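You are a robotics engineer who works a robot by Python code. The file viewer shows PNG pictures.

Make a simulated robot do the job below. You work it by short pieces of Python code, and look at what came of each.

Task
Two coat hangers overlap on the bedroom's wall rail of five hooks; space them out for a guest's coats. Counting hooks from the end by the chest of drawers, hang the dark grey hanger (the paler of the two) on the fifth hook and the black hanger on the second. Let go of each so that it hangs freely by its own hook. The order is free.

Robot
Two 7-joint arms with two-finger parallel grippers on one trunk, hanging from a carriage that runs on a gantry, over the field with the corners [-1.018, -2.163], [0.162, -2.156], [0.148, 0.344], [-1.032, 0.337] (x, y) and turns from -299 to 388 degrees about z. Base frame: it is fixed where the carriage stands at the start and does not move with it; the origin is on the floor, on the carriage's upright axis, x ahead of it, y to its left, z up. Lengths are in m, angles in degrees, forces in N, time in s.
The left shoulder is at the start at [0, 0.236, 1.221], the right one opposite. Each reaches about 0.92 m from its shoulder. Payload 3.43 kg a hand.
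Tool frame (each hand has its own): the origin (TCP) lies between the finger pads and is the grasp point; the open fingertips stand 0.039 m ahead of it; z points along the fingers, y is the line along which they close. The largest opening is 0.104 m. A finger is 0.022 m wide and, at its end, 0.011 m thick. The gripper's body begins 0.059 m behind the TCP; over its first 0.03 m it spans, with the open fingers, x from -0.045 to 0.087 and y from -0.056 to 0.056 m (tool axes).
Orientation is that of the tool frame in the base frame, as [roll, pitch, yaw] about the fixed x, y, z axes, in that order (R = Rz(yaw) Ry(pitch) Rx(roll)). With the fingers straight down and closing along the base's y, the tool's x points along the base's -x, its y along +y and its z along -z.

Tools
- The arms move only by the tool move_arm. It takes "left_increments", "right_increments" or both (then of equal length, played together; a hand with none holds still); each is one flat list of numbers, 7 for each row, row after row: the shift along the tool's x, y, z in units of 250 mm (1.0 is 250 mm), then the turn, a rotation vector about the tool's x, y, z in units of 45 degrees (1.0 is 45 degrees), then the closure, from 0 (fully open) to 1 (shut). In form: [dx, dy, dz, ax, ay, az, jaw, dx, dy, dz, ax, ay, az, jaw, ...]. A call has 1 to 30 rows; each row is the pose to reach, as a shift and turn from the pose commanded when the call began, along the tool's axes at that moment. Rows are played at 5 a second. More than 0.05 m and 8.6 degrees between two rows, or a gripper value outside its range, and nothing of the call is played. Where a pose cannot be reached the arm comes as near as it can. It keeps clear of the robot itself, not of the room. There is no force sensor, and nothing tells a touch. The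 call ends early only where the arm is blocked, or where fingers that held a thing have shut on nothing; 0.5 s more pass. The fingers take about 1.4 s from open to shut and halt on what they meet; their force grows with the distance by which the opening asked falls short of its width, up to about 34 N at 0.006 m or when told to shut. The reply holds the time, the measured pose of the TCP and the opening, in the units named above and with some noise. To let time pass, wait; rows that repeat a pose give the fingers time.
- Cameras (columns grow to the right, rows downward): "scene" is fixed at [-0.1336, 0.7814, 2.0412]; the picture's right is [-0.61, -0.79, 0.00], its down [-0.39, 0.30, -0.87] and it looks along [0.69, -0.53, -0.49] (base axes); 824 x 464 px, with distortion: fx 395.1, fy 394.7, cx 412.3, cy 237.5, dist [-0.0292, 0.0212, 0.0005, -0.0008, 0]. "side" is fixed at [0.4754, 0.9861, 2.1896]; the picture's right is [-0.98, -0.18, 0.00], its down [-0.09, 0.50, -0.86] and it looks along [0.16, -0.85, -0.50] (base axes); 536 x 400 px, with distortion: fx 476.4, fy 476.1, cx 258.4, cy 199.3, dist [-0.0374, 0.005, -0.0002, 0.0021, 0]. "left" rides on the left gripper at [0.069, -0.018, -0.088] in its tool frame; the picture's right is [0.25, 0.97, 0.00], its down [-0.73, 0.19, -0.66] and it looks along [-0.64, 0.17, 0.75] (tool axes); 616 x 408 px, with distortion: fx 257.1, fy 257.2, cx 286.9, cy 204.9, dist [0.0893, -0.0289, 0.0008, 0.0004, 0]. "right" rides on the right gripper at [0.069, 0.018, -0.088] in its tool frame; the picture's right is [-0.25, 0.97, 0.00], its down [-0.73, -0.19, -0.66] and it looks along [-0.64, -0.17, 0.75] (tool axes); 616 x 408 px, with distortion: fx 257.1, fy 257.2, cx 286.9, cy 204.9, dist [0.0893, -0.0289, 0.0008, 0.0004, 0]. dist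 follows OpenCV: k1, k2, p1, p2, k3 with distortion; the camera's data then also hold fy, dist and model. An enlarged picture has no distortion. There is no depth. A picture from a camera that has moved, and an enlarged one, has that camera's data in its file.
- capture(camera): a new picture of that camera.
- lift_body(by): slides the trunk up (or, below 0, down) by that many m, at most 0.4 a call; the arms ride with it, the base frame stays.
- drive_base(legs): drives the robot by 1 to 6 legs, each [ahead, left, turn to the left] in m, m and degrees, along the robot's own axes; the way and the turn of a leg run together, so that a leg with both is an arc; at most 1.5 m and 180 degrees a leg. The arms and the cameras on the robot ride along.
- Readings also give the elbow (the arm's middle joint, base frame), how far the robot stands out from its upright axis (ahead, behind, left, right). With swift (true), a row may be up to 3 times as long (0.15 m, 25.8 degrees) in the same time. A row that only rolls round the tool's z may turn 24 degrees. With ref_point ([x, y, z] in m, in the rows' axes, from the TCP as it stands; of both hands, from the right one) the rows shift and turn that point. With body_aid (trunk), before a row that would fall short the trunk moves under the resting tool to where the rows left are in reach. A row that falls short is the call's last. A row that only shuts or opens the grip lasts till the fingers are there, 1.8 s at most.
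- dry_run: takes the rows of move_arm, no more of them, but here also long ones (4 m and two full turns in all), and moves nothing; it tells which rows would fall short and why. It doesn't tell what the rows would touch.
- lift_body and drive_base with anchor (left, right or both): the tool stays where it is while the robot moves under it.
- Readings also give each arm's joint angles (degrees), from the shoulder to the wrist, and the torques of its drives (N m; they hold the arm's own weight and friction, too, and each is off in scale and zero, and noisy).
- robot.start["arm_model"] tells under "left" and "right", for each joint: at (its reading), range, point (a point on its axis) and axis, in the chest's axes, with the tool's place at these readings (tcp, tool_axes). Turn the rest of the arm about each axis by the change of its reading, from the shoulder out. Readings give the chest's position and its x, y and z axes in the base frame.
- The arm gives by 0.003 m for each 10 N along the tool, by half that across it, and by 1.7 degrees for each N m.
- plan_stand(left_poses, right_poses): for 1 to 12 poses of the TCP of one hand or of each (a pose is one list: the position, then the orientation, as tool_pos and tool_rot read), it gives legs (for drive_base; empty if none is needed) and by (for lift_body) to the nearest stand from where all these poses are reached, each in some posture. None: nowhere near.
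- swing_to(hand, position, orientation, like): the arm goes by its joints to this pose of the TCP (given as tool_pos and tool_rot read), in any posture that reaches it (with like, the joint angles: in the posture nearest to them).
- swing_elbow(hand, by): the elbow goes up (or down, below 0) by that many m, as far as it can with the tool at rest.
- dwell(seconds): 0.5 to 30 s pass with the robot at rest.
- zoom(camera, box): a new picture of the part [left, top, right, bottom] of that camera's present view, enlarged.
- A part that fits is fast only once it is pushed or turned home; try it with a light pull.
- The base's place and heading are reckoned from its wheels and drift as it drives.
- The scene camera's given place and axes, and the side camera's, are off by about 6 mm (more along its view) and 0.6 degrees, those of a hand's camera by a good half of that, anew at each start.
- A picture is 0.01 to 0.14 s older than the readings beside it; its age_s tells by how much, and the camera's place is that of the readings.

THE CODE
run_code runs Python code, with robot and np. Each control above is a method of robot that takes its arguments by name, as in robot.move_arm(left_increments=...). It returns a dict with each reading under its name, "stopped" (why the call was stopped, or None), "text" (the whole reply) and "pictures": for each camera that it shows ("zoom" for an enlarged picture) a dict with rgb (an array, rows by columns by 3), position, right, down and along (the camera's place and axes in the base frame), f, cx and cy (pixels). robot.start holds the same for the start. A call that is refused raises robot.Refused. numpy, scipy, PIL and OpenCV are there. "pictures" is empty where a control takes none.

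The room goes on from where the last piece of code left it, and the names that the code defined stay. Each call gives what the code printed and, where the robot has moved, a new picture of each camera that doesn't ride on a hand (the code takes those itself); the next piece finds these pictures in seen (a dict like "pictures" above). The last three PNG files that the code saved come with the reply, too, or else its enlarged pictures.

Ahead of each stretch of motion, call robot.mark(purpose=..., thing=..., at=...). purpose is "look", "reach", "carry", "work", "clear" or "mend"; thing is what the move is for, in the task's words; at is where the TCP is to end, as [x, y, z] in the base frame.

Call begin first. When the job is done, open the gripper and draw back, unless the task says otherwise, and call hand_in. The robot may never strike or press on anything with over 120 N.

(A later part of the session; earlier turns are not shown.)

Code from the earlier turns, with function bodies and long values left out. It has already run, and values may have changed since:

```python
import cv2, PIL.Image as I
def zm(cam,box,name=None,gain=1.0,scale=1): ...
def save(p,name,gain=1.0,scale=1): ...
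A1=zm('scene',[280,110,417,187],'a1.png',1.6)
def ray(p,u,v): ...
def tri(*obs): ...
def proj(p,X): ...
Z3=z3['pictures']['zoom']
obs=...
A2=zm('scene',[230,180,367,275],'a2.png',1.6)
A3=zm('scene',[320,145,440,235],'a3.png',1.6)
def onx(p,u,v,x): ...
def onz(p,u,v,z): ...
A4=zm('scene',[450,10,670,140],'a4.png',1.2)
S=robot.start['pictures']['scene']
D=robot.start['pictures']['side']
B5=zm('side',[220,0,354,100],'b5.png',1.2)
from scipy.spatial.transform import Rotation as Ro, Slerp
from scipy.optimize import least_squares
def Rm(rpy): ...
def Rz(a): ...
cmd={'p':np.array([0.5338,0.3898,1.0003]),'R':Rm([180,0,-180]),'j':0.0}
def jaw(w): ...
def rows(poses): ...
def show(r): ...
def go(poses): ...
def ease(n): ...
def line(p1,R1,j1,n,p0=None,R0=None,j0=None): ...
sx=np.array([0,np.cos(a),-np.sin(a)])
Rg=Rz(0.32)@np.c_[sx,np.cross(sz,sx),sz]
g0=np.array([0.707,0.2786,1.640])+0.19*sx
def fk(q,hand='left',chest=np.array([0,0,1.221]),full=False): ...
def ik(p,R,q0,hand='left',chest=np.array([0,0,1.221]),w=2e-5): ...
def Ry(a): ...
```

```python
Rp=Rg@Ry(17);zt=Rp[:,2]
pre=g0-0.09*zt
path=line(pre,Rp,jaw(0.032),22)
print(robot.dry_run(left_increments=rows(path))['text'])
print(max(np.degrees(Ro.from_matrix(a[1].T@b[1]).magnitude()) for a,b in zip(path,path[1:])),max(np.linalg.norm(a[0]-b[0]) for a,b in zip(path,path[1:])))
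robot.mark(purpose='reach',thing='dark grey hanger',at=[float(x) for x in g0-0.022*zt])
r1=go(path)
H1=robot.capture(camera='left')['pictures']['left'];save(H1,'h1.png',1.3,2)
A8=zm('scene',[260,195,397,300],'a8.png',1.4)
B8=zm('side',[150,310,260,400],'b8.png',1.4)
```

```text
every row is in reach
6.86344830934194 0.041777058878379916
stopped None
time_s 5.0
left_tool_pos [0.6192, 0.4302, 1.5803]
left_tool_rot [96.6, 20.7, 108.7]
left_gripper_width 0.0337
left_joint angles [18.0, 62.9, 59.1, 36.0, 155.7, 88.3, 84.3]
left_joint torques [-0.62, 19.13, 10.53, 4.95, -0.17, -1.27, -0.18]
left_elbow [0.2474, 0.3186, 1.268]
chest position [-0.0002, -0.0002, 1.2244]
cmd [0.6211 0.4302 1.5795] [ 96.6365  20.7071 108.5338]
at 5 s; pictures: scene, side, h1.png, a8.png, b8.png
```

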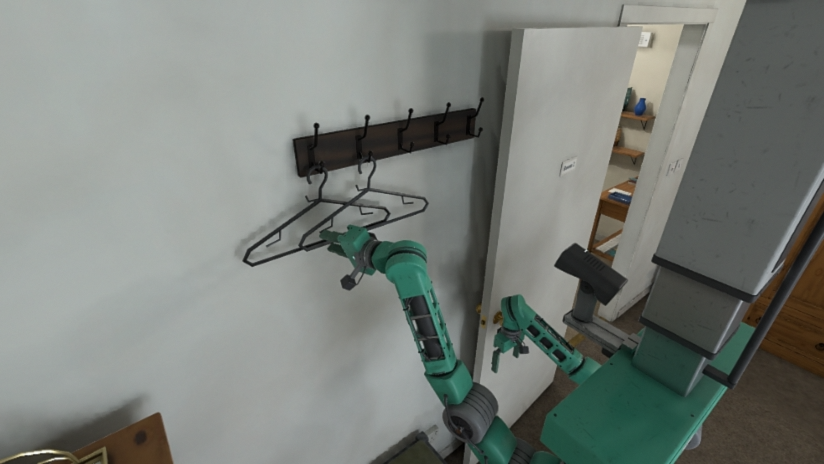

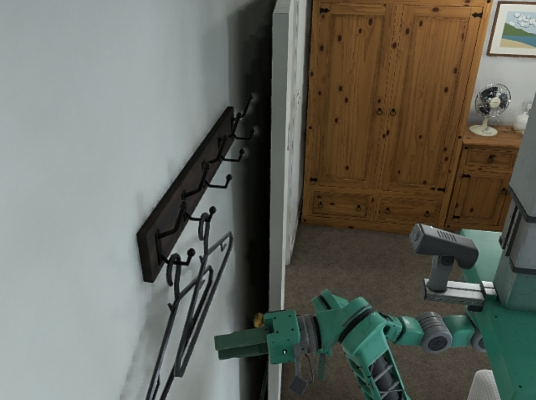

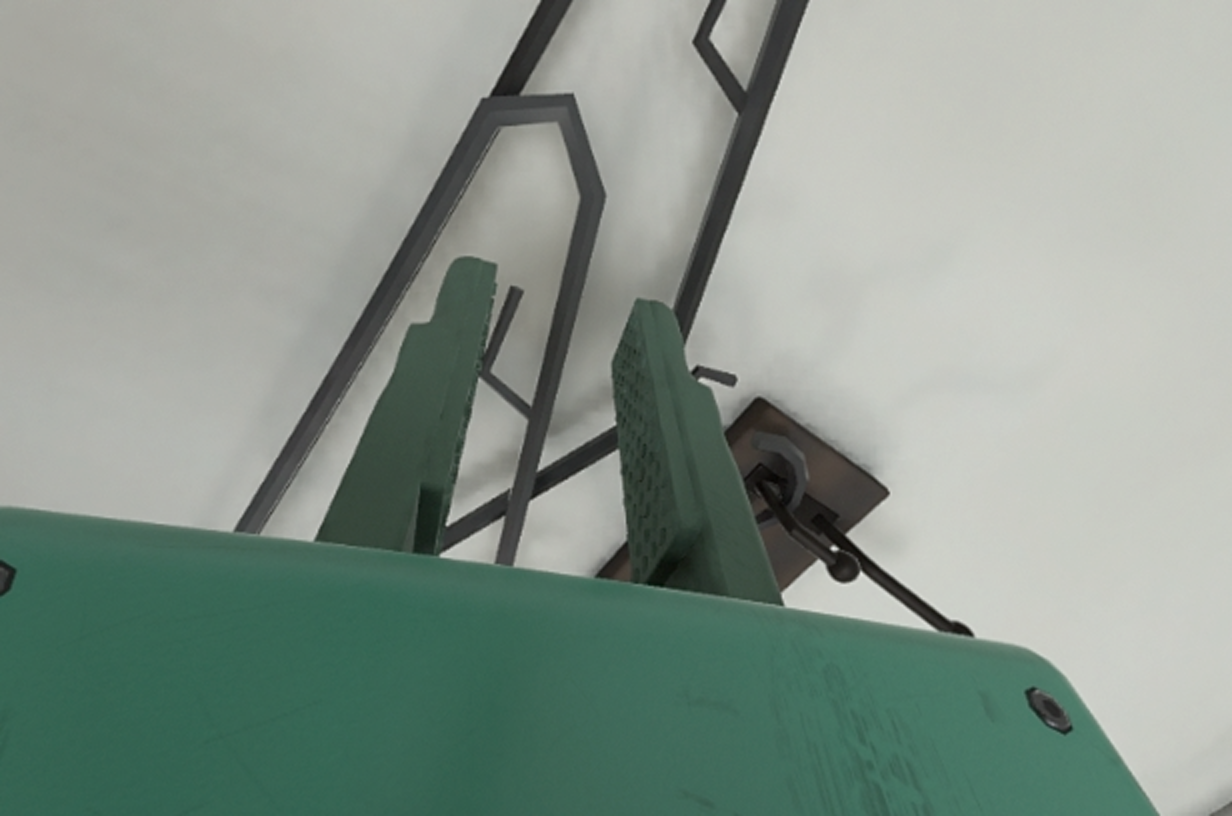

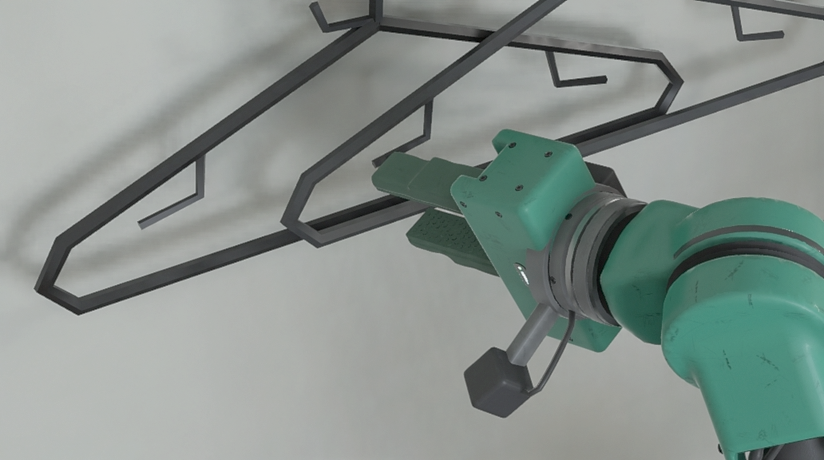

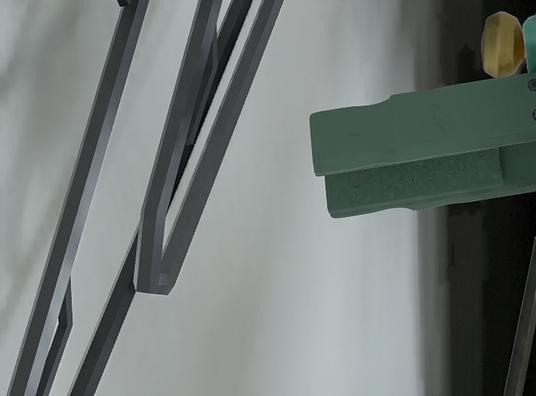

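```python
def h2(u,v): return ((u-0.5)/2,(v-0.5)/2)
Tp1=np.array(r1['left_tool_pos']);TR1=Rm(r1['left_tool_rot'])
cs=[robot.capture(camera='left') for _ in range(6)]
Tp1=np.mean([c['left_tool_pos'] for c in cs],0);TR1=Rm(np.mean([c['left_tool_rot'] for c in cs],0));w1=np.mean([c['left_gripper_width'] for c in cs]) if 'left_tool_pos' in cs[0] else None
print(Tp1,w1,[c['left_tool_pos'] for c in cs],[c['pictures']['left']['position'] for c in cs], cs[-1]['time_s'])
def ft(a,b): return Tp1+TR1@np.array([a*0.0105,b*w1/2,0.039])
for a_,b_ in ((1,1),(-1,1),(1,-1),(-1,-1)):
    print(a_,b_,proj(H1,ft(a_,b_))*2+.5,proj(A8,ft(a_,b_)),proj(B8,ft(a_,b_)))
```

```text
Traceback (most recent call last):
  File "code13", line 4, in <module>
    Tp1=np.mean([c['left_tool_pos'] for c in cs],0);TR1=Rm(np.mean([c['left_tool_rot'] for c in cs],0));w1=np.mean([c['left_gripper_width'] for c in cs]) if 'left_tool_pos' in cs[0] else None
                 ~^^^^^^^^^^^^^^^^^
KeyError: 'left_tool_pos'
at 5 s; pictures: none, as the robot has not moved
```

```python
w1=r1['left_gripper_width']
print([c['pictures']['left']['position'] for c in cs], H1['position'],Tp1+TR1@np.array([0.069,-0.018,-0.088]))
def ft(a,b): return Tp1+TR1@np.array([a*0.0105,b*w1/2,0.039])
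for a_,b_ in ((1,1),(-1,1),(1,-1),(-1,-1)):
    print(a_,b_,proj(H1,ft(a_,b_))*2+.5,proj(A8,ft(a_,b_)),proj(B8,ft(a_,b_)))
ob={k:[('scene',)+v[0],('side',)+v[1]] for k,v in obs.items()}
ob['L1'].append(('hand',H1)+h2(843,567))
ob['gS']=[('scene',A2,443,270),('hand',H1)+h2(592,196),('side',B8,153,208)]
ob['gT']=[('scene',A2,422,316),('hand',H1)+h2(566,108)]
ob['gB']=[('scene',A2,454,337),('hand',H1)+h2(492,111)]
ob['gst']=[('scene',A2,516,255),('hand',H1)+h2(516,288)]
ob['gsc']=[('scene',A2,574,225),('hand',H1)+h2(484,373)]
ob['bsc']=[('scene',A2,323,290),('hand',H1)+h2(701,41),('side',B8,66,323)]
ob['bc1']=[('scene',A1,81,171),('side',Z3,111,158),('hand',H1)+h2(889,492)]
known={'f1':(ft(1,1),[('hand',H1)+h2(637,298),('scene',A8,374,186),('side',B8,315,176)]),
'f2':(ft(-1,1),[('hand',H1)+h2(612,362)]),
'f3':(ft(1,-1),[('hand',H1)+h2(497,264),('scene',A8,406,236),('side',B8,328,209)]),
'f4':(ft(-1,-1),[('scene',A8,430,208)])}
def adj(p,x):
    q=dict(p);R=Ro.from_rotvec(x[3:]).as_matrix();q['position']=p['position']+x[:3]
    for k in ('right','down','along'): q[k]=R@p[k]
    return q
keys=list(ob);X0=np.array([tri(*[o[1:] for o in ob[k]])[0] for k in keys])
ci={'scene':0,'side':6,'hand':12}
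def res(x):
    X=dict(zip(keys,x[18:].reshape(-1,3)));r=[]
    def rr(o,Xp,s):
        oo,d=ray(adj(o[1],x[ci[o[0]]:ci[o[0]]+6]),o[2],o[3]);v=Xp-oo
        return list((v-d*(v@d))/s)
    for k in keys:
        for o in ob[k]: r+=rr(o,X[k],0.0005 if k[0] in 'UL' else 0.0012)
    for k,(Xp,os_) in known.items():
        for o in os_: r+=rr(o,Xp,0.001)
    for c,s in (('scene',1),('side',1),('hand',0.55)):
        r+=list(x[ci[c]:ci[c]+3]/(0.005*s))+list(x[ci[c]+3:ci[c]+6]/(0.008*s))
    for g in 'UL':
        for i in range(2,6):
            d=X[g+str(i)]-X[g+'1'];r+=[d[2]/0.0005,(d[0]+0.0056*d[1])/0.001]
    return np.array(r)
s=least_squares(res,np.r_[np.zeros(18),X0.ravel()])
cal={c:s.x[i:i+6] for c,i in ci.items()};print(cal,s.cost,len(s.fun))
X=dict(zip(keys,s.x[18:].reshape(-1,3)))
for k in keys: print(k,X[k])
```

```text
[array([0.5155, 0.4595, 1.5491]), array([0.5155, 0.4595, 1.5491]), array([0.5155, 0.4595, 1.5491]), array([0.5155, 0.4595, 1.5491]), array([0.5155, 0.4595, 1.5491]), array([0.5155, 0.4595, 1.5491])] [0.5155 0.4595 1.5491] [0.5146 0.46   1.5486]
1 1 [[645.6687 281.4211]] [[366.843  174.2241]] [[291.0244 155.5386]]
-1 1 [[620.858  345.6427]] [[391.2063 148.0636]] [[287.0916 103.1776]]
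1 -1 [[520.8331 250.3146]] [[393.8373 216.7427]] [[303.2664 187.9112]]
-1 -1 [[507.0307 320.0667]] [[417.3513 190.7104]] [[299.2653 136.7194]]
{'scene': array([ 0.006 , -0.0031, -0.0003, -0.0006, -0.0066,  0.0051]), 'side': array([ 0.0017,  0.0041,  0.003 , -0.0074, -0.0121,  0.0004]), 'hand': array([ 0.0064,  0.004 ,  0.0023, -0.0022,  0.0011,  0.0009])} 32.680063622753096 238
U1 [0.6997 0.4126 1.8372]
U2 [0.7007 0.2804 1.8372]
U3 [0.7011 0.1507 1.8373]
U4 [0.7018 0.0199 1.8371]
U5 [ 0.7028 -0.1117  1.837 ]
L1 [0.6955 0.413  1.751 ]
L2 [0.696  0.281  1.7509]
L3 [0.6968 0.1507 1.751 ]
L4 [0.6976 0.0197 1.751 ]
L5 [ 0.6984 -0.1115  1.751 ]
C2 [0.7042 0.2808 1.7268]
C3 [0.7042 0.1507 1.7273]
C4 [0.7055 0.0194 1.7268]
C5 [ 0.7057 -0.1105  1.7274]
D3 [0.7398 0.151  1.7283]
D4 [0.7401 0.0193 1.7273]
D5 [ 0.7406 -0.1115  1.7276]
gneck [0.7164 0.282  1.6474]
bneck [0.7287 0.4134 1.6483]
gR [0.7168 0.0873 1.5703]
bR [0.73   0.2181 1.5705]
gS [0.7152 0.4707 1.5729]
gT [0.7152 0.4862 1.5505]
gB [0.7152 0.4713 1.5322]
gst [0.7165 0.4302 1.5678]
gsc [0.7148 0.396  1.5754]
bsc [0.7277 0.5288 1.5758]
bc1 [0.7615 0.4479 1.8029]
at 5 s; pictures: none, as the robot has not moved
```

```python
g=X['gS']-0.0155*sx;g[0]=0.716
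tg=g-0.024*zt
d=tg-cmd['p'];dz=d@zt;lat=d-dz*zt;print(Rp.T@d)
path=[(cmd['p']+zt*dz*s_+lat*min(1,s_*1.8),Rp,cmd['j']) for s_ in ease(7)]
robot.mark(purpose='reach',thing='dark grey hanger',at=[float(x) for x in tg])
r2=go(path)
H2=robot.capture(camera='left')['pictures']['left'];save(H2,'h2.png',1.3,2)
A9=zm('scene',[260,195,397,272],'a9.png',1.4)
B9=zm('side',[150,310,260,400],'b9.png',1.4)
```

```text
[-0.0048  0.0086  0.074 ]
stopped None
time_s 6.7
left_tool_pos [0.6923, 0.4499, 1.5811]
left_tool_rot [96.8, 20.8, 108.7]
left_gripper_width 0.0337
left_joint angles [17.5, 78.3, 42.7, 26.6, 160.2, 75.2, 89.1]
left_joint torques [-0.29, 21.28, 11.86, 6.27, -0.08, -1.32, -0.15]
left_elbow [0.2658, 0.3209, 1.3056]
chest position [-0.0001, -0.0001, 1.2245]
cmd [0.6931 0.4496 1.5812] [ 96.6365  20.7071 108.5338]
at 7 s; pictures: scene, side, h2.png, a9.png, b9.png
```

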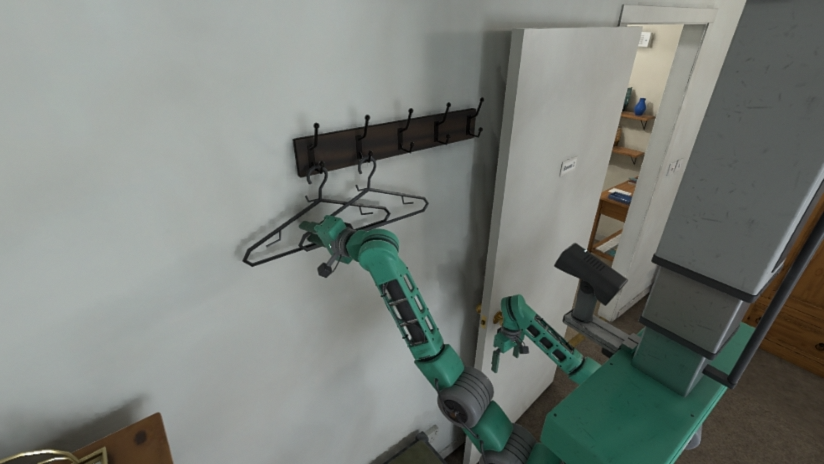

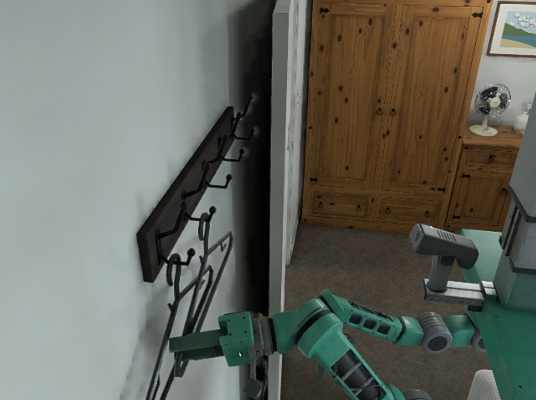

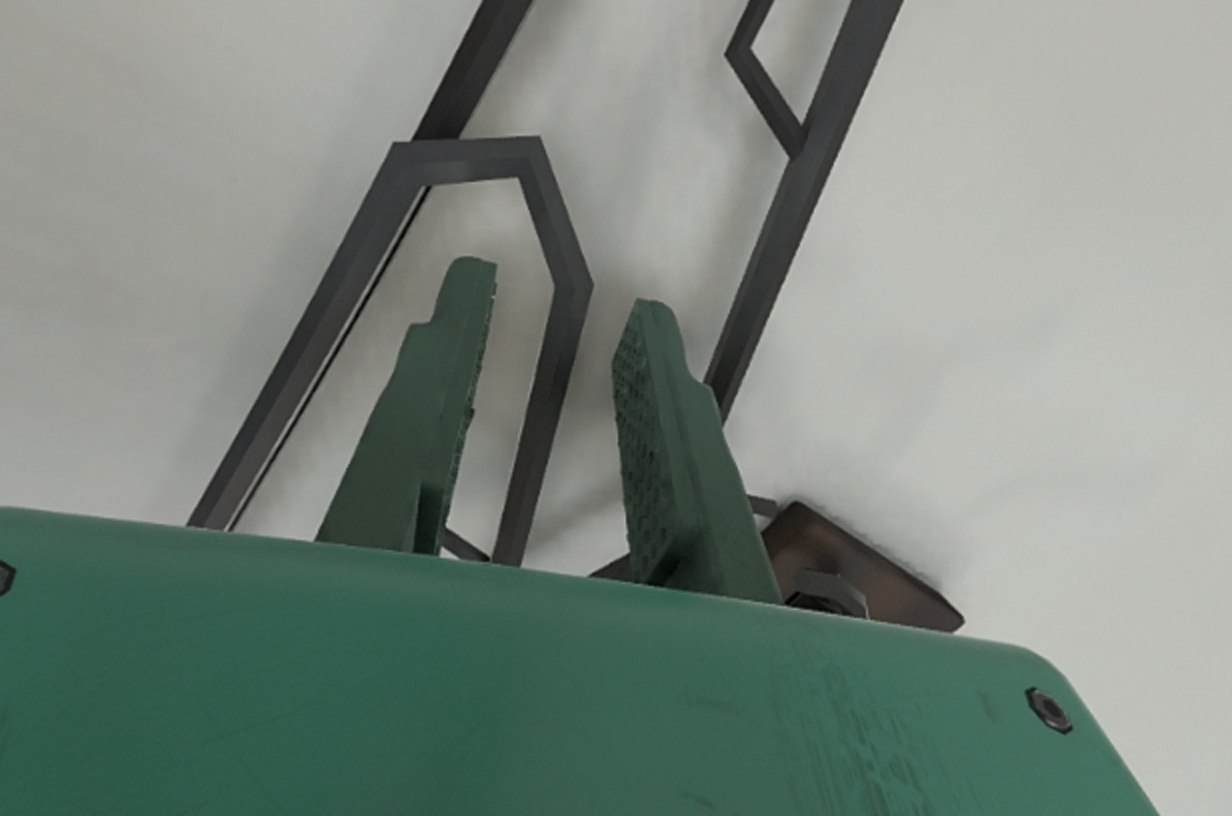

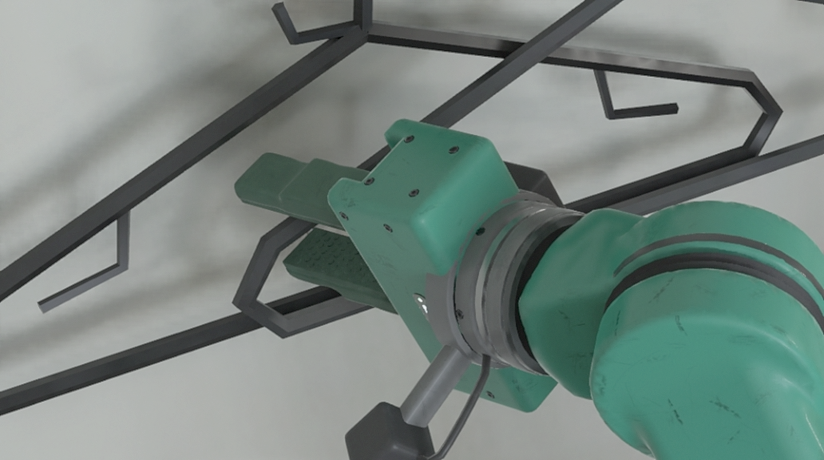

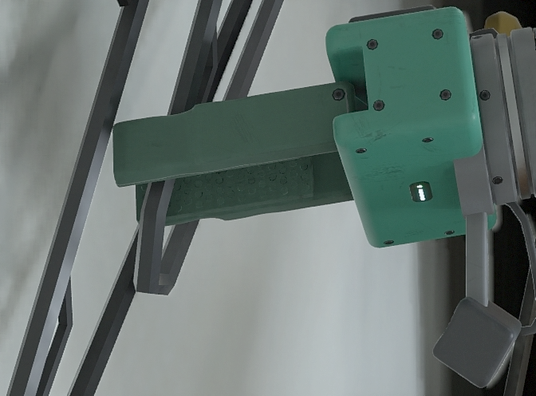

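```python
Tp2=np.array(r2['left_tool_pos']);TR2=Rm(r2['left_tool_rot'])
def C(p,c): return adj(p,cal[c])
for a_,b_ in ((1,1),(-1,1),(1,-1),(-1,-1)):
    f_=Tp2+TR2@np.array([a_*0.0105,b_*w1/2,0.039])
    print(a_,b_,f_,proj(C(H2,'hand'),f_)*2+.5,proj(C(A9,'scene'),f_),proj(C(B9,'side'),f_))
print(tri((C(A9,'scene'),237,198),(C(B9,'side'),116,186)),tri((C(A9,'scene'),283,262),(C(B9,'side'),137,221)))
for k,uv in (('gS',(573,285)),('gT',(529,157)),('gB',(410,163))):
    print(k,X[k],proj(C(H2,'hand'),X[k])*2+.5,uv,tri((C(H1,'hand'),)+ob[k][1][2:],(C(H2,'hand'),)+h2(*uv)))
print(proj(C(B9,'side'),X['gS']))
B10=zm('side',[160,325,215,366],'b10.png',1.8,2)
HZ=zm('left',[200,100,380,250],'hz.png',1.6,2)
```

```text
1 1 [0.7263 0.4763 1.5887] [[628.1468 293.0927]] [[242.7511 203.3713]] [[115.0137 189.2012]]
-1 1 [0.7326 0.4577 1.5962] [[604.4189 358.3118]] [[276.057 169.412]] [[113.8652 136.3418]]
1 -1 [0.7264 0.4638 1.5574] [[497.7934 261.6461]] [[281.1465 260.2888]] [[134.1255 221.1363]]
-1 -1 [0.7327 0.4452 1.5649] [[485.8937 332.7423]] [[313.3245 226.4647]] [[132.7055 169.4563]]
(array([0.7247, 0.4787, 1.5929]), array([0.0003, 0.0003])) (array([0.7255, 0.4633, 1.5569]), array([0.0001, 0.0001]))
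gS [0.7152 0.4707 1.5729] [[568.3711 283.4987]] (573, 285) (array([0.7096, 0.4713, 1.5723]), array([0.0008, 0.0008]))
gT [0.7152 0.4862 1.5505] [[524.0056 156.7788]] (529, 157) (array([0.7181, 0.487 , 1.5507]), array([0.0006, 0.0006]))
gB [0.7152 0.4713 1.5322] [[408.2001 162.8467]] (410, 163) (array([0.715 , 0.4718, 1.5321]), array([0.0005, 0.0005]))
[[151.8649 210.9562]]
at 7 s; pictures: b10.png, hz.png
```

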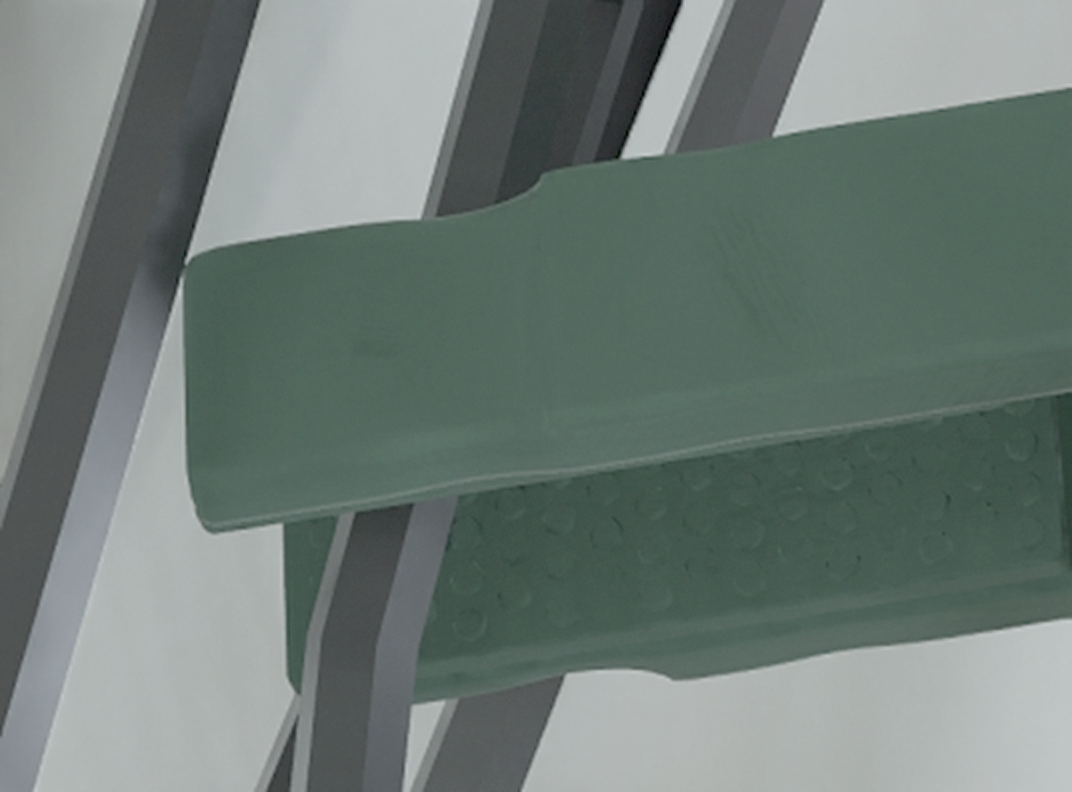

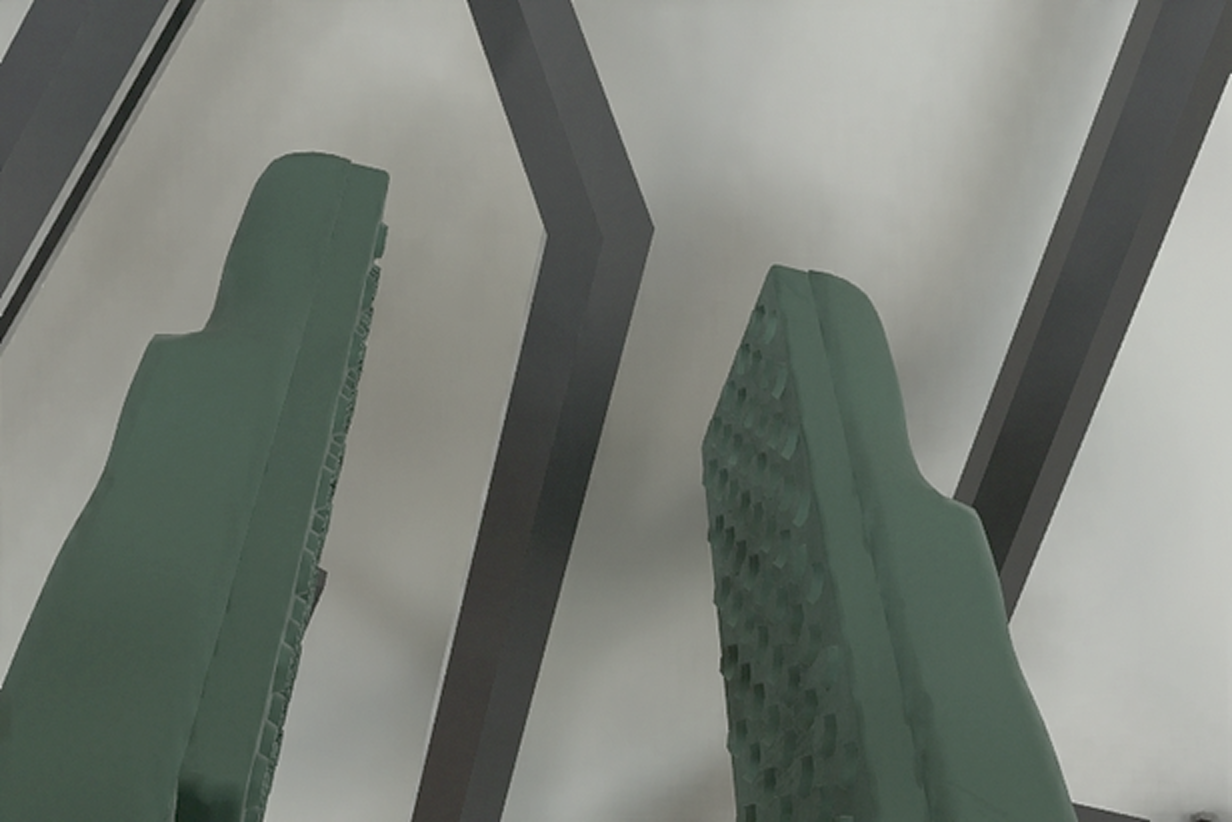

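```python
A0r=zm('scene',[335,135,415,205]);B0r=zm('side',[170,195,250,265])
r3=go([(cmd['p'],cmd['R'],1.0)])
H3=robot.capture(camera='left')['pictures']['left'];save(H3,'h3.png',1.3,2)
def pair(a,b,name,gain=1.6):
    h=max(a['rgb'].shape[0],b['rgb'].shape[0])
    save({'rgb':np.hstack([np.pad(p['rgb'],((0,h-p['rgb'].shape[0]),(0,0),(0,0))) for p in (a,b)])},name,gain)
    print(name,a['rgb'].shape,b['rgb'].shape)
A3r=zm('scene',[335,135,415,205]);B3r=zm('side',[170,195,250,265])
pair(A0r,B0r,'before.png');pair(A3r,B3r,'after.png')
```

```text
stopped None
time_s 7.8
left_tool_pos [0.6922, 0.4499, 1.5811]
left_tool_rot [96.8, 20.8, 108.7]
left_gripper_width 0.0102
left_joint angles [17.5, 78.3, 42.7, 26.6, 160.2, 75.2, 89.1]
left_joint torques [-0.64, 22.56, 11.54, 5.53, -0.03, -1.21, -0.13]
left_elbow [0.2658, 0.3209, 1.3056]
chest position [-0.0001, -0.0001, 1.2245]
cmd [0.6931 0.4496 1.5812] [ 96.6365  20.7071 108.5338]
before.png (460, 824, 3) (396, 536, 3)
after.png (460, 824, 3) (396, 536, 3)
at 8 s; pictures: scene, side, h3.png, before.png, after.png
```

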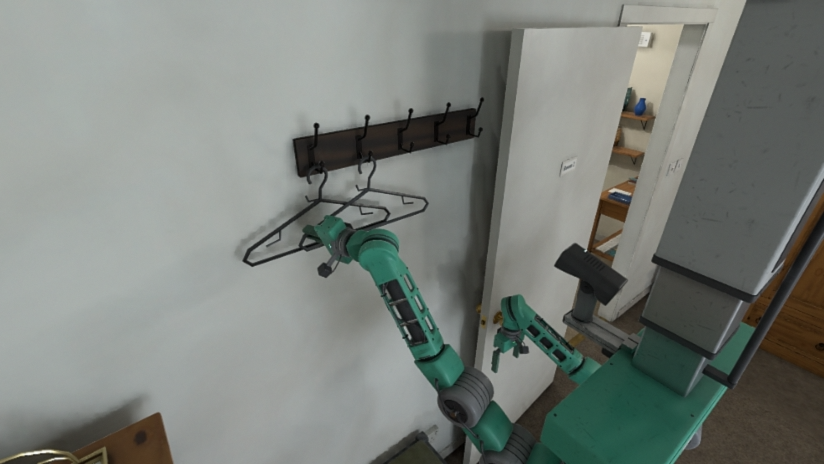

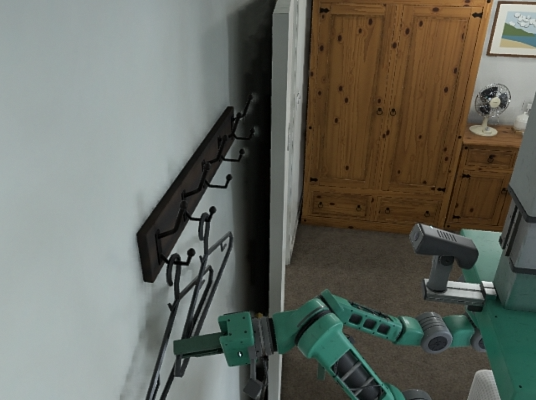

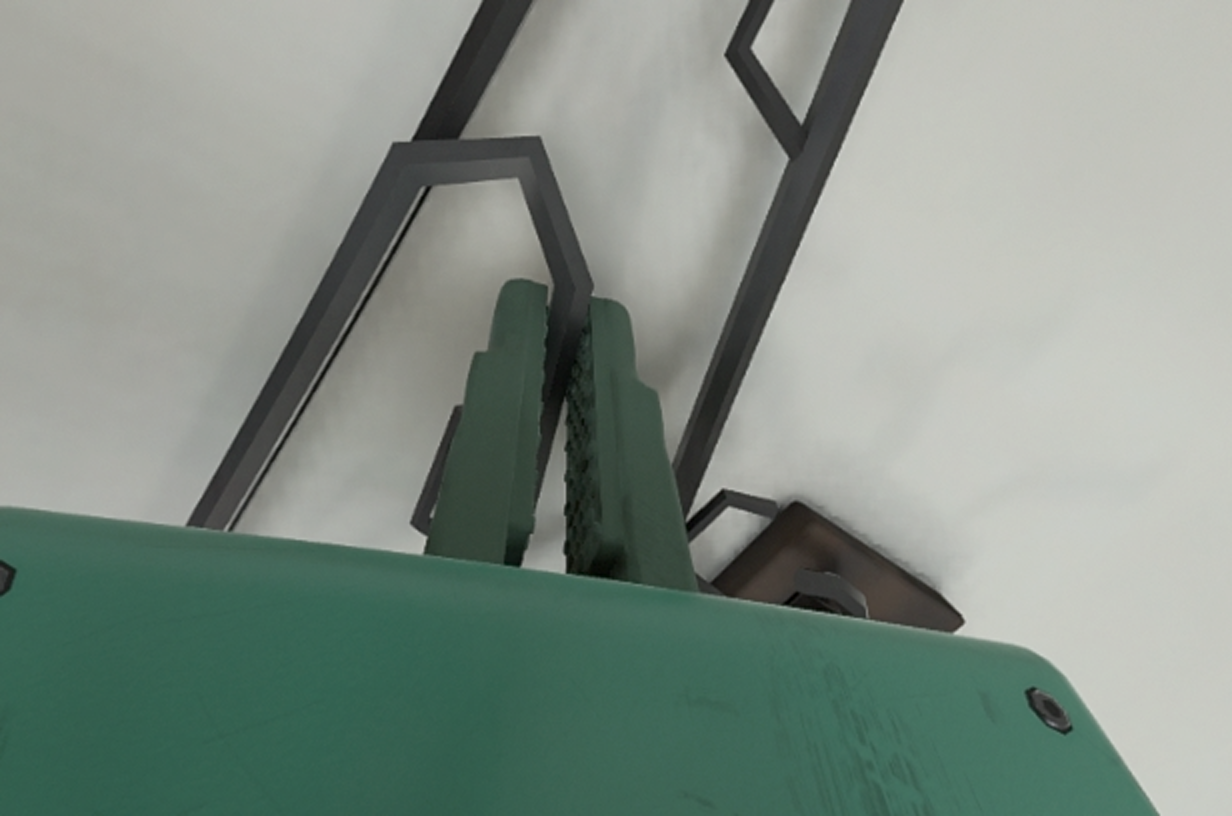

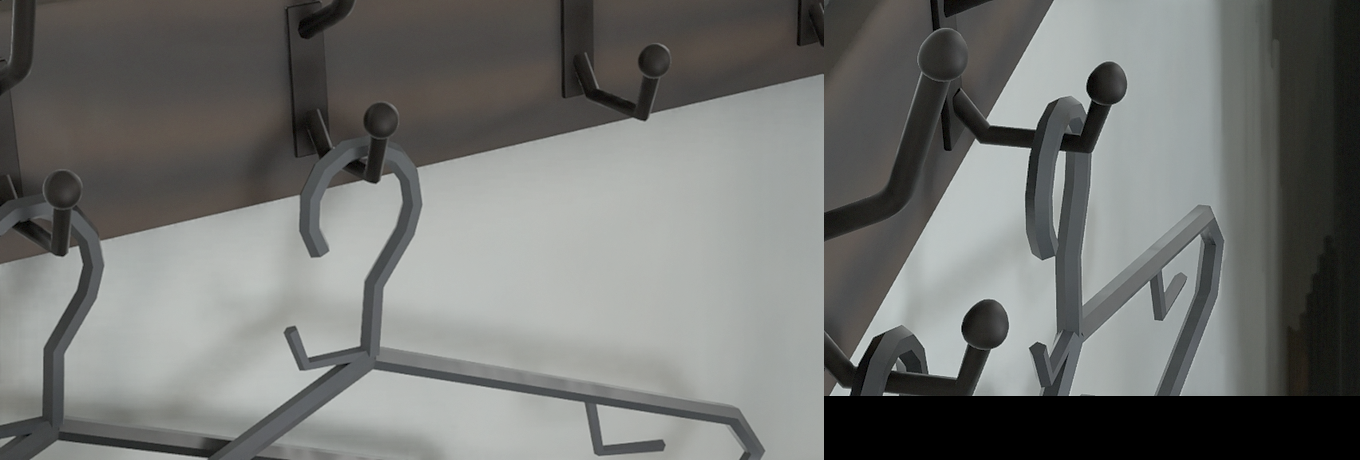

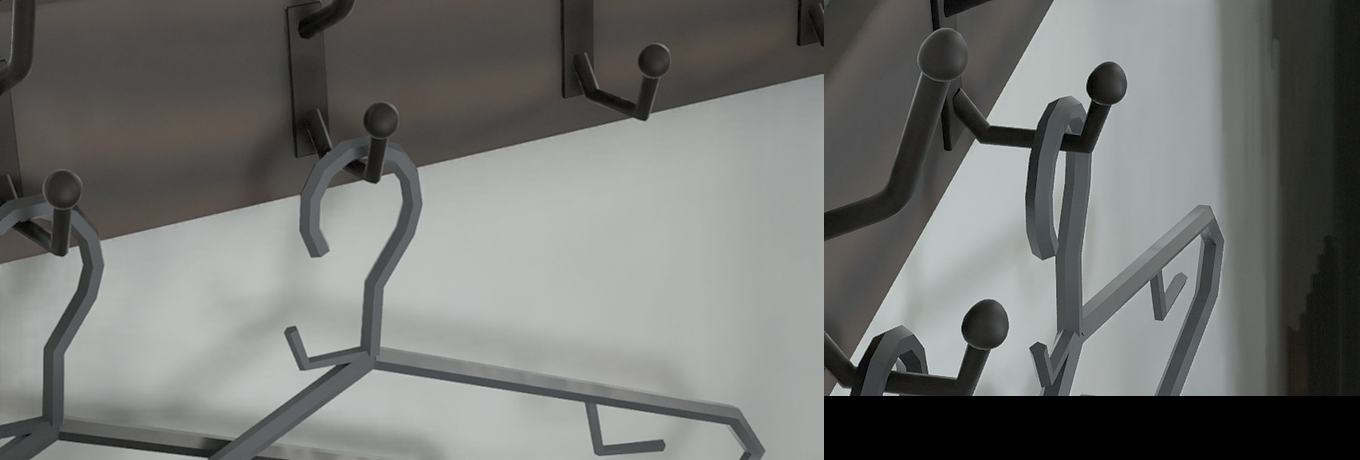

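```python
Ac=C(A3r,'scene');Bc=C(B3r,'side')
ring_uv=[(320,252),(311,230),(309,204),(316,178),(332,158),(354,146),(378,146),(398,155),(411,176),(414,202),(407,229),(374,284),(370,357)]
ring=np.array([onx(Ac,u,v,0.7157) for u,v in ring_uv]);print(ring)
acc=np.array([onx(Ac,u,v,0.7157) for u,v in [(370,355),(304,364),(291,330)]])
body=np.array([ring[-1],X['gS'],X['gT'],X['gB']]+[onx(C(A3,'scene'),u,v,0.7168) for u,v in [(638,334),(654,299),(638,270)]]+[ring[-1]]);print(body)
def draw(p,polys,col=(255,0,0)):
    q=dict(p);a=p['rgb'].copy()
    for pl in polys:
        cv2.polylines(a,[np.round(proj(p,pl)*16).astype(np.int32)],False,col,1,cv2.LINE_AA,4)
    q['rgb']=a;return q
def hookpoly(i):
    L=X['L%d'%i];return np.array([L,L+[0.0077,0,-0.0238],L+[0.0427,0,-0.0235],L+[0.053,0,-0.008]])
hp=[hookpoly(i) for i in range(1,6)]
pair(draw(Ac,[ring,acc,body]+hp),draw(Bc,[ring,acc,body]+hp),'ov.png')
def segd(p,pl):
    a=pl[:-1];b=pl[1:];t=np.clip(((p-a)*(b-a)).sum(1)/((b-a)**2).sum(1),0,1);return np.linalg.norm(a+t[:,None]*(b-a)-p,axis=1).min()
L2=X['L2']
for L in (0.028,0.030,0.032,0.034,0.036,0.038,0.040):
    print(L,[(round(1000*(segd(L2[1:],ring[:,1:]+[dy,L])-0.011),1),round(1000*(segd(L2[1:]-[0,0.0238],ring[:,1:]+[dy,L])-0.0075),1)) for dy in (0.002,0,-0.002,-0.004,-0.006)])
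```

```text
[[0.7157 0.3001 1.697 ]
 [0.7157 0.3034 1.7067]
 [0.7157 0.3035 1.7172]
 [0.7157 0.2996 1.7267]
 [0.7157 0.292  1.7331]
 [0.7157 0.2819 1.7359]
 [0.7157 0.2712 1.7339]
 [0.7157 0.2623 1.7285]
 [0.7157 0.2569 1.7189]
 [0.7157 0.2561 1.7081]
 [0.7157 0.26   1.6978]
 [0.7157 0.2767 1.6785]
 [0.7157 0.2806 1.6483]]
[[0.7157 0.2806 1.6483]
 [0.7152 0.4707 1.5729]
 [0.7152 0.4862 1.5505]
 [0.7152 0.4713 1.5322]
 [0.7168 0.0891 1.5322]
 [0.7168 0.0772 1.5517]
 [0.7168 0.0897 1.5737]
 [0.7157 0.2806 1.6483]]
ov.png (460, 824, 3) (396, 536, 3)
0.028 [(np.float64(1.3), np.float64(7.7)), (np.float64(1.6), np.float64(9.2)), (np.float64(1.3), np.float64(9.8)), (np.float64(0.8), np.float64(7.8)), (np.float64(0.1), np.float64(5.8))]
0.03 [(np.float64(3.2), np.float64(6.4)), (np.float64(3.6), np.float64(7.9)), (np.float64(3.2), np.float64(9.5)), (np.float64(2.7), np.float64(7.6)), (np.float64(1.6), np.float64(5.6))]
0.032 [(np.float64(5.2), np.float64(5.1)), (np.float64(5.6), np.float64(6.6)), (np.float64(5.1), np.float64(8.1)), (np.float64(4.4), np.float64(7.8)), (np.float64(3.1), np.float64(5.8))]
0.034 [(np.float64(7.1), np.float64(3.8)), (np.float64(7.5), np.float64(5.3)), (np.float64(7.1), np.float64(6.8)), (np.float64(6.0), np.float64(8.2)), (np.float64(4.4), np.float64(6.2))]
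0.036 [(np.float64(9.1), np.float64(2.5)), (np.float64(9.5), np.float64(4.0)), (np.float64(8.8), np.float64(5.5)), (np.float64(7.0), np.float64(7.0)), (np.float64(5.2), np.float64(6.9))]
0.038 [(np.float64(11.0), np.float64(1.2)), (np.float64(11.5), np.float64(2.7)), (np.float64(9.5), np.float64(4.2)), (np.float64(7.5), np.float64(5.7)), (np.float64(5.5), np.float64(7.2))]
0.04 [(np.float64(11.4), np.float64(-0.1)), (np.float64(11.5), np.float64(1.4)), (np.float64(9.5), np.float64(2.9)), (np.float64(7.5), np.float64(4.4)), (np.float64(5.5), np.float64(5.9))]
at 8 s; pictures: ov.png
```

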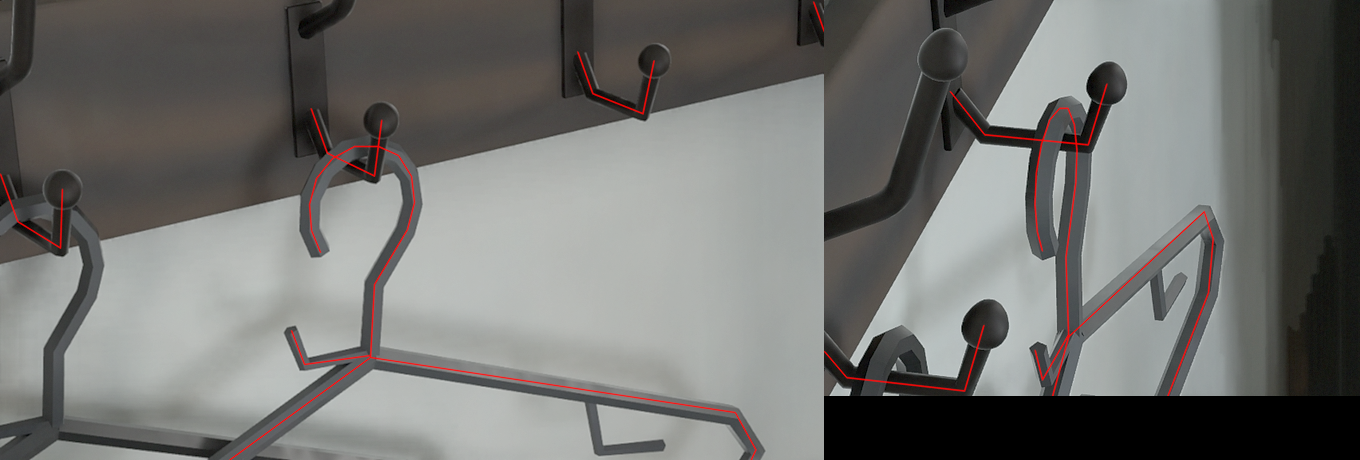

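```python
tg=cmd['p'].copy()
off5=X['L5']-X['L2']
robot.mark(purpose='carry',thing='dark grey hanger',at=[float(x) for x in tg+off5+[0.003,0,0]])
path=[(tg+np.array(d),Rp,1.0) for d in [(0,0,0.004),(-0.001,-0.0005,0.013),(-0.003,-0.001,0.023),(-0.007,-0.002,0.030)]]
r4=go(path)
def hang(polys,p=None,R=None,p0=None,R0=None):
    p=cmd['p'] if p is None else p;R=cmd['R'] if R is None else R
    p0=tg if p0 is None else p0;R0=Rp if R0 is None else R0
    return [(pl-p0)@R0@R.T+p for pl in polys]
A4r=C(zm('scene',[335,135,425,205]),'scene');B4r=C(zm('side',[170,190,250,260]),'side')
hm=hang([ring,acc,body])
pair(draw(A4r,hm),draw(B4r,hm),'ov.png')
H4=robot.capture(camera='left')['pictures']['left'];save(H4,'h4.png',1.3,2)
```

```text
stopped None
time_s 9.1
left_tool_pos [0.6867, 0.4481, 1.6114]
left_tool_rot [96.6, 20.6, 108.8]
left_gripper_width 0.0102
left_joint angles [17.4, 86.1, 38.6, 23.1, 159.9, 75.5, 89.0]
left_joint torques [-0.23, 22.25, 11.14, 5.85, 0.03, -1.34, -0.08]
left_elbow [0.2601, 0.3177, 1.337]
chest position [-0.0001, -0.0001, 1.2245]
cmd [0.6861 0.4476 1.6112] [ 96.6365  20.7071 108.5338]
ov.png (460, 824, 3) (396, 536, 3)
at 9 s; pictures: scene, side, ov.png, h4.png
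```

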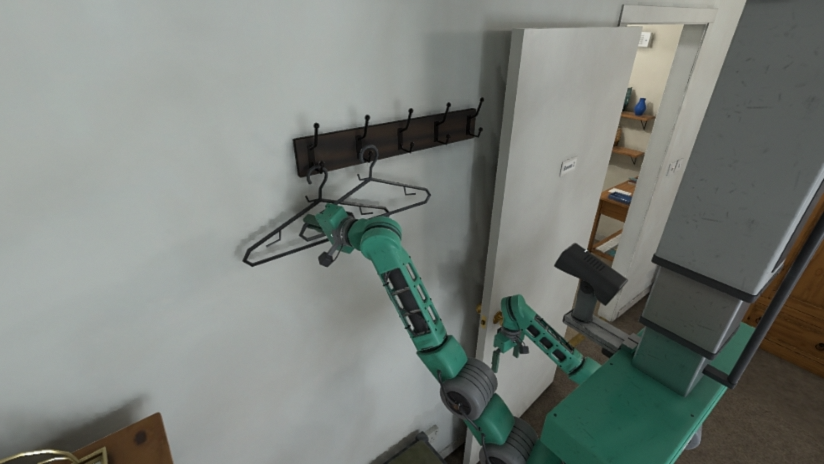

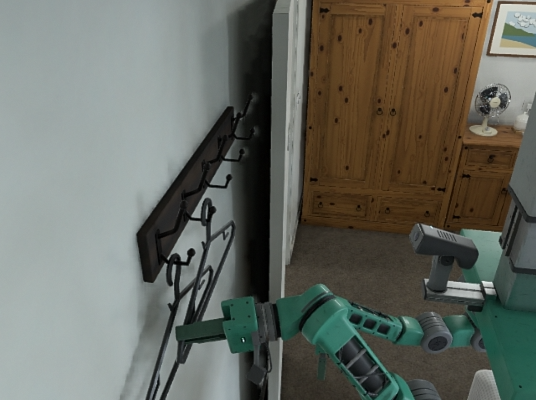

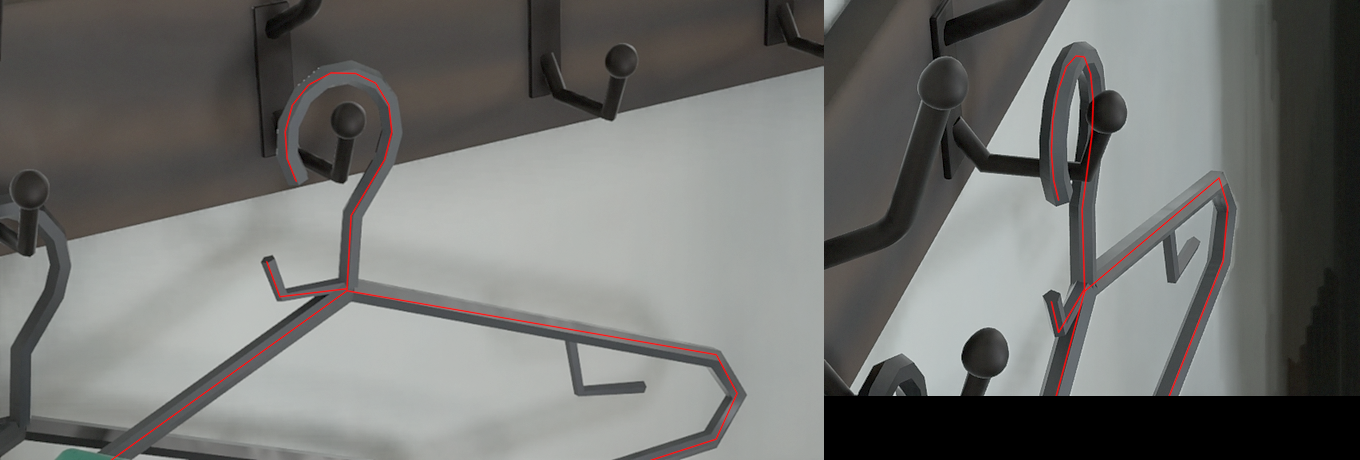

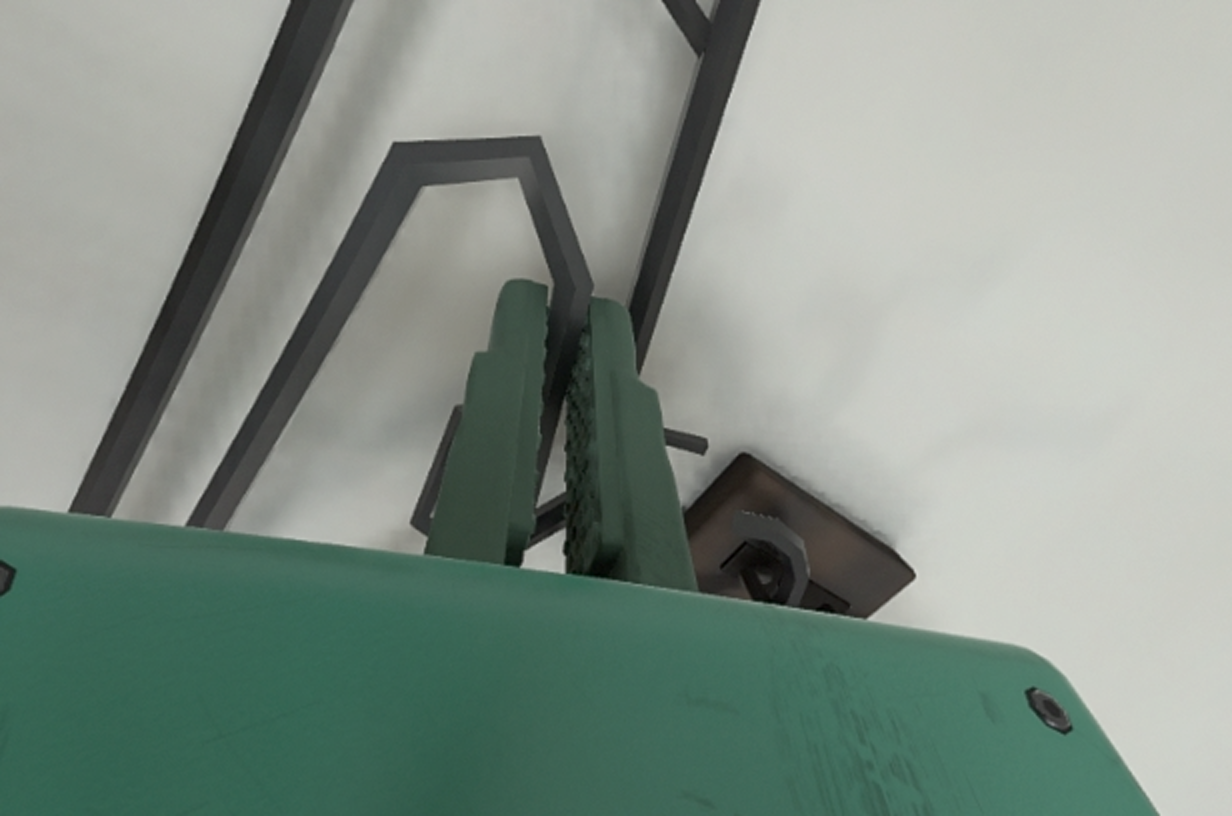

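```python
d1c=tri((C(A4,'scene'),244,67),(C(B5,'side'),211,54));d2c=tri((C(A4,'scene'),286,66),(C(B5,'side'),274,55));print(d1c,d2c)
print(onz(C(S,'scene'),553,382,0.01))
db=d1c[0][:2];doorback=np.array([d2c[0][:2],db,db+np.array([0.10,-1.0])*0.8])
c0=np.array([0.7157,X['L2'][1],1.712])
def pose_ring(c,yaw,c_0=None,t0=None,R0=None,j=1.0):
    c_0=c0 if c_0 is None else c_0;t0=tg if t0 is None else t0;R0=Rp if R0 is None else R0
    return (np.array(c)+Rz(yaw)@(t0-c_0),Rz(yaw)@R0,j)
zL=1.712+0.035;y2=X['L2'][1]-0.003;y5=X['L5'][1]-0.003
wp=[((0.704,y2,zL-0.001),0),((0.695,y2,zL),0),((0.684,y2,zL),0),((0.674,y2-0.001,zL),0.3)]
n=16
for i,s_ in enumerate(ease(n)):
    t_=(i+1)/n
    x_=np.interp(t_,[0,0.07,0.15,0.3,0.6,0.85,1],[0.674,0.668,0.665,0.665,0.669,0.675,0.677])
    wp.append(((x_,y2-0.001+(y5-y2+0.001)*s_,zL),0.3+7.2*min(1,0.5-0.5*np.cos(np.pi*min(1,t_/0.6)))))
path=[pose_ring(*w) for w in wp]
def dens(pl,n=8): return np.vstack([a+(b-a)*np.linspace(0,1,max(2,int(np.linalg.norm(b-a)/0.002)))[:,None] for a,b in zip(pl,pl[1:])])
for (p,R,_),w in zip(path,wp):
    hm=hang([ring,acc,body],p,R);pts=np.vstack([dens(h) for h in hm])
    kn=min(np.linalg.norm(pts-X['L%d'%i],axis=1).min() for i in range(1,6))-0.0115
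    dd=min(segd(q[:2],doorback) for q in pts[::3])-0.005
    print(np.round(w[0],3),round(w[1],1),'knob',round(kn,4),'door',round(dd,4))
print(robot.dry_run(left_increments=rows(path))['text'])
```

```text
(array([ 0.6568, -0.1597,  2.0225]), array([0.0002, 0.0002])) (array([ 0.6198, -0.163 ,  2.0227]), array([0.0005, 0.0005]))
[ 0.7202 -0.9956  0.01  ]
[0.704 0.278 1.746] 0 knob 0.0079 door 0.2338
[0.695 0.278 1.747] 0 knob 0.007 door 0.2322
[0.684 0.278 1.747] 0 knob 0.0105 door 0.2306
[0.674 0.277 1.747] 0.3 knob 0.0168 door 0.2287
[0.669 0.273 1.747] 0.5 knob 0.0194 door 0.2246
[0.666 0.262 1.747] 1.0 knob 0.0192 door 0.2135
[0.665 0.244 1.747] 1.9 knob 0.0234 door 0.1957
[0.665 0.22  1.747] 3.0 knob 0.0389 door 0.172
[0.665 0.19  1.747] 4.1 knob 0.022 door 0.1435
[0.666 0.156 1.747] 5.3 knob 0.0223 door 0.1117
[0.667 0.119 1.747] 6.3 knob 0.0222 door 0.0786
[0.668 0.081 1.747] 7.0 knob 0.0345 door 0.0485
[0.669 0.043 1.747] 7.4 knob 0.0145 door 0.034
[0.67  0.006 1.747] 7.5 knob 0.0205 door 0.0304
[ 0.671 -0.027  1.747] 7.5 knob 0.0271 door 0.0272
[ 0.673 -0.057  1.747] 7.5 knob 0.0262 door 0.0247
[ 0.674 -0.081  1.747] 7.5 knob 0.0105 door 0.0228
[ 0.675 -0.1    1.747] 7.5 knob 0.0119 door 0.0216
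[ 0.676 -0.111  1.747] 7.5 knob 0.0172 door 0.0209
[ 0.677 -0.114  1.747] 7.5 knob 0.0176 door 0.0213
every row is in reach
at 9 s; pictures: scene, side
```

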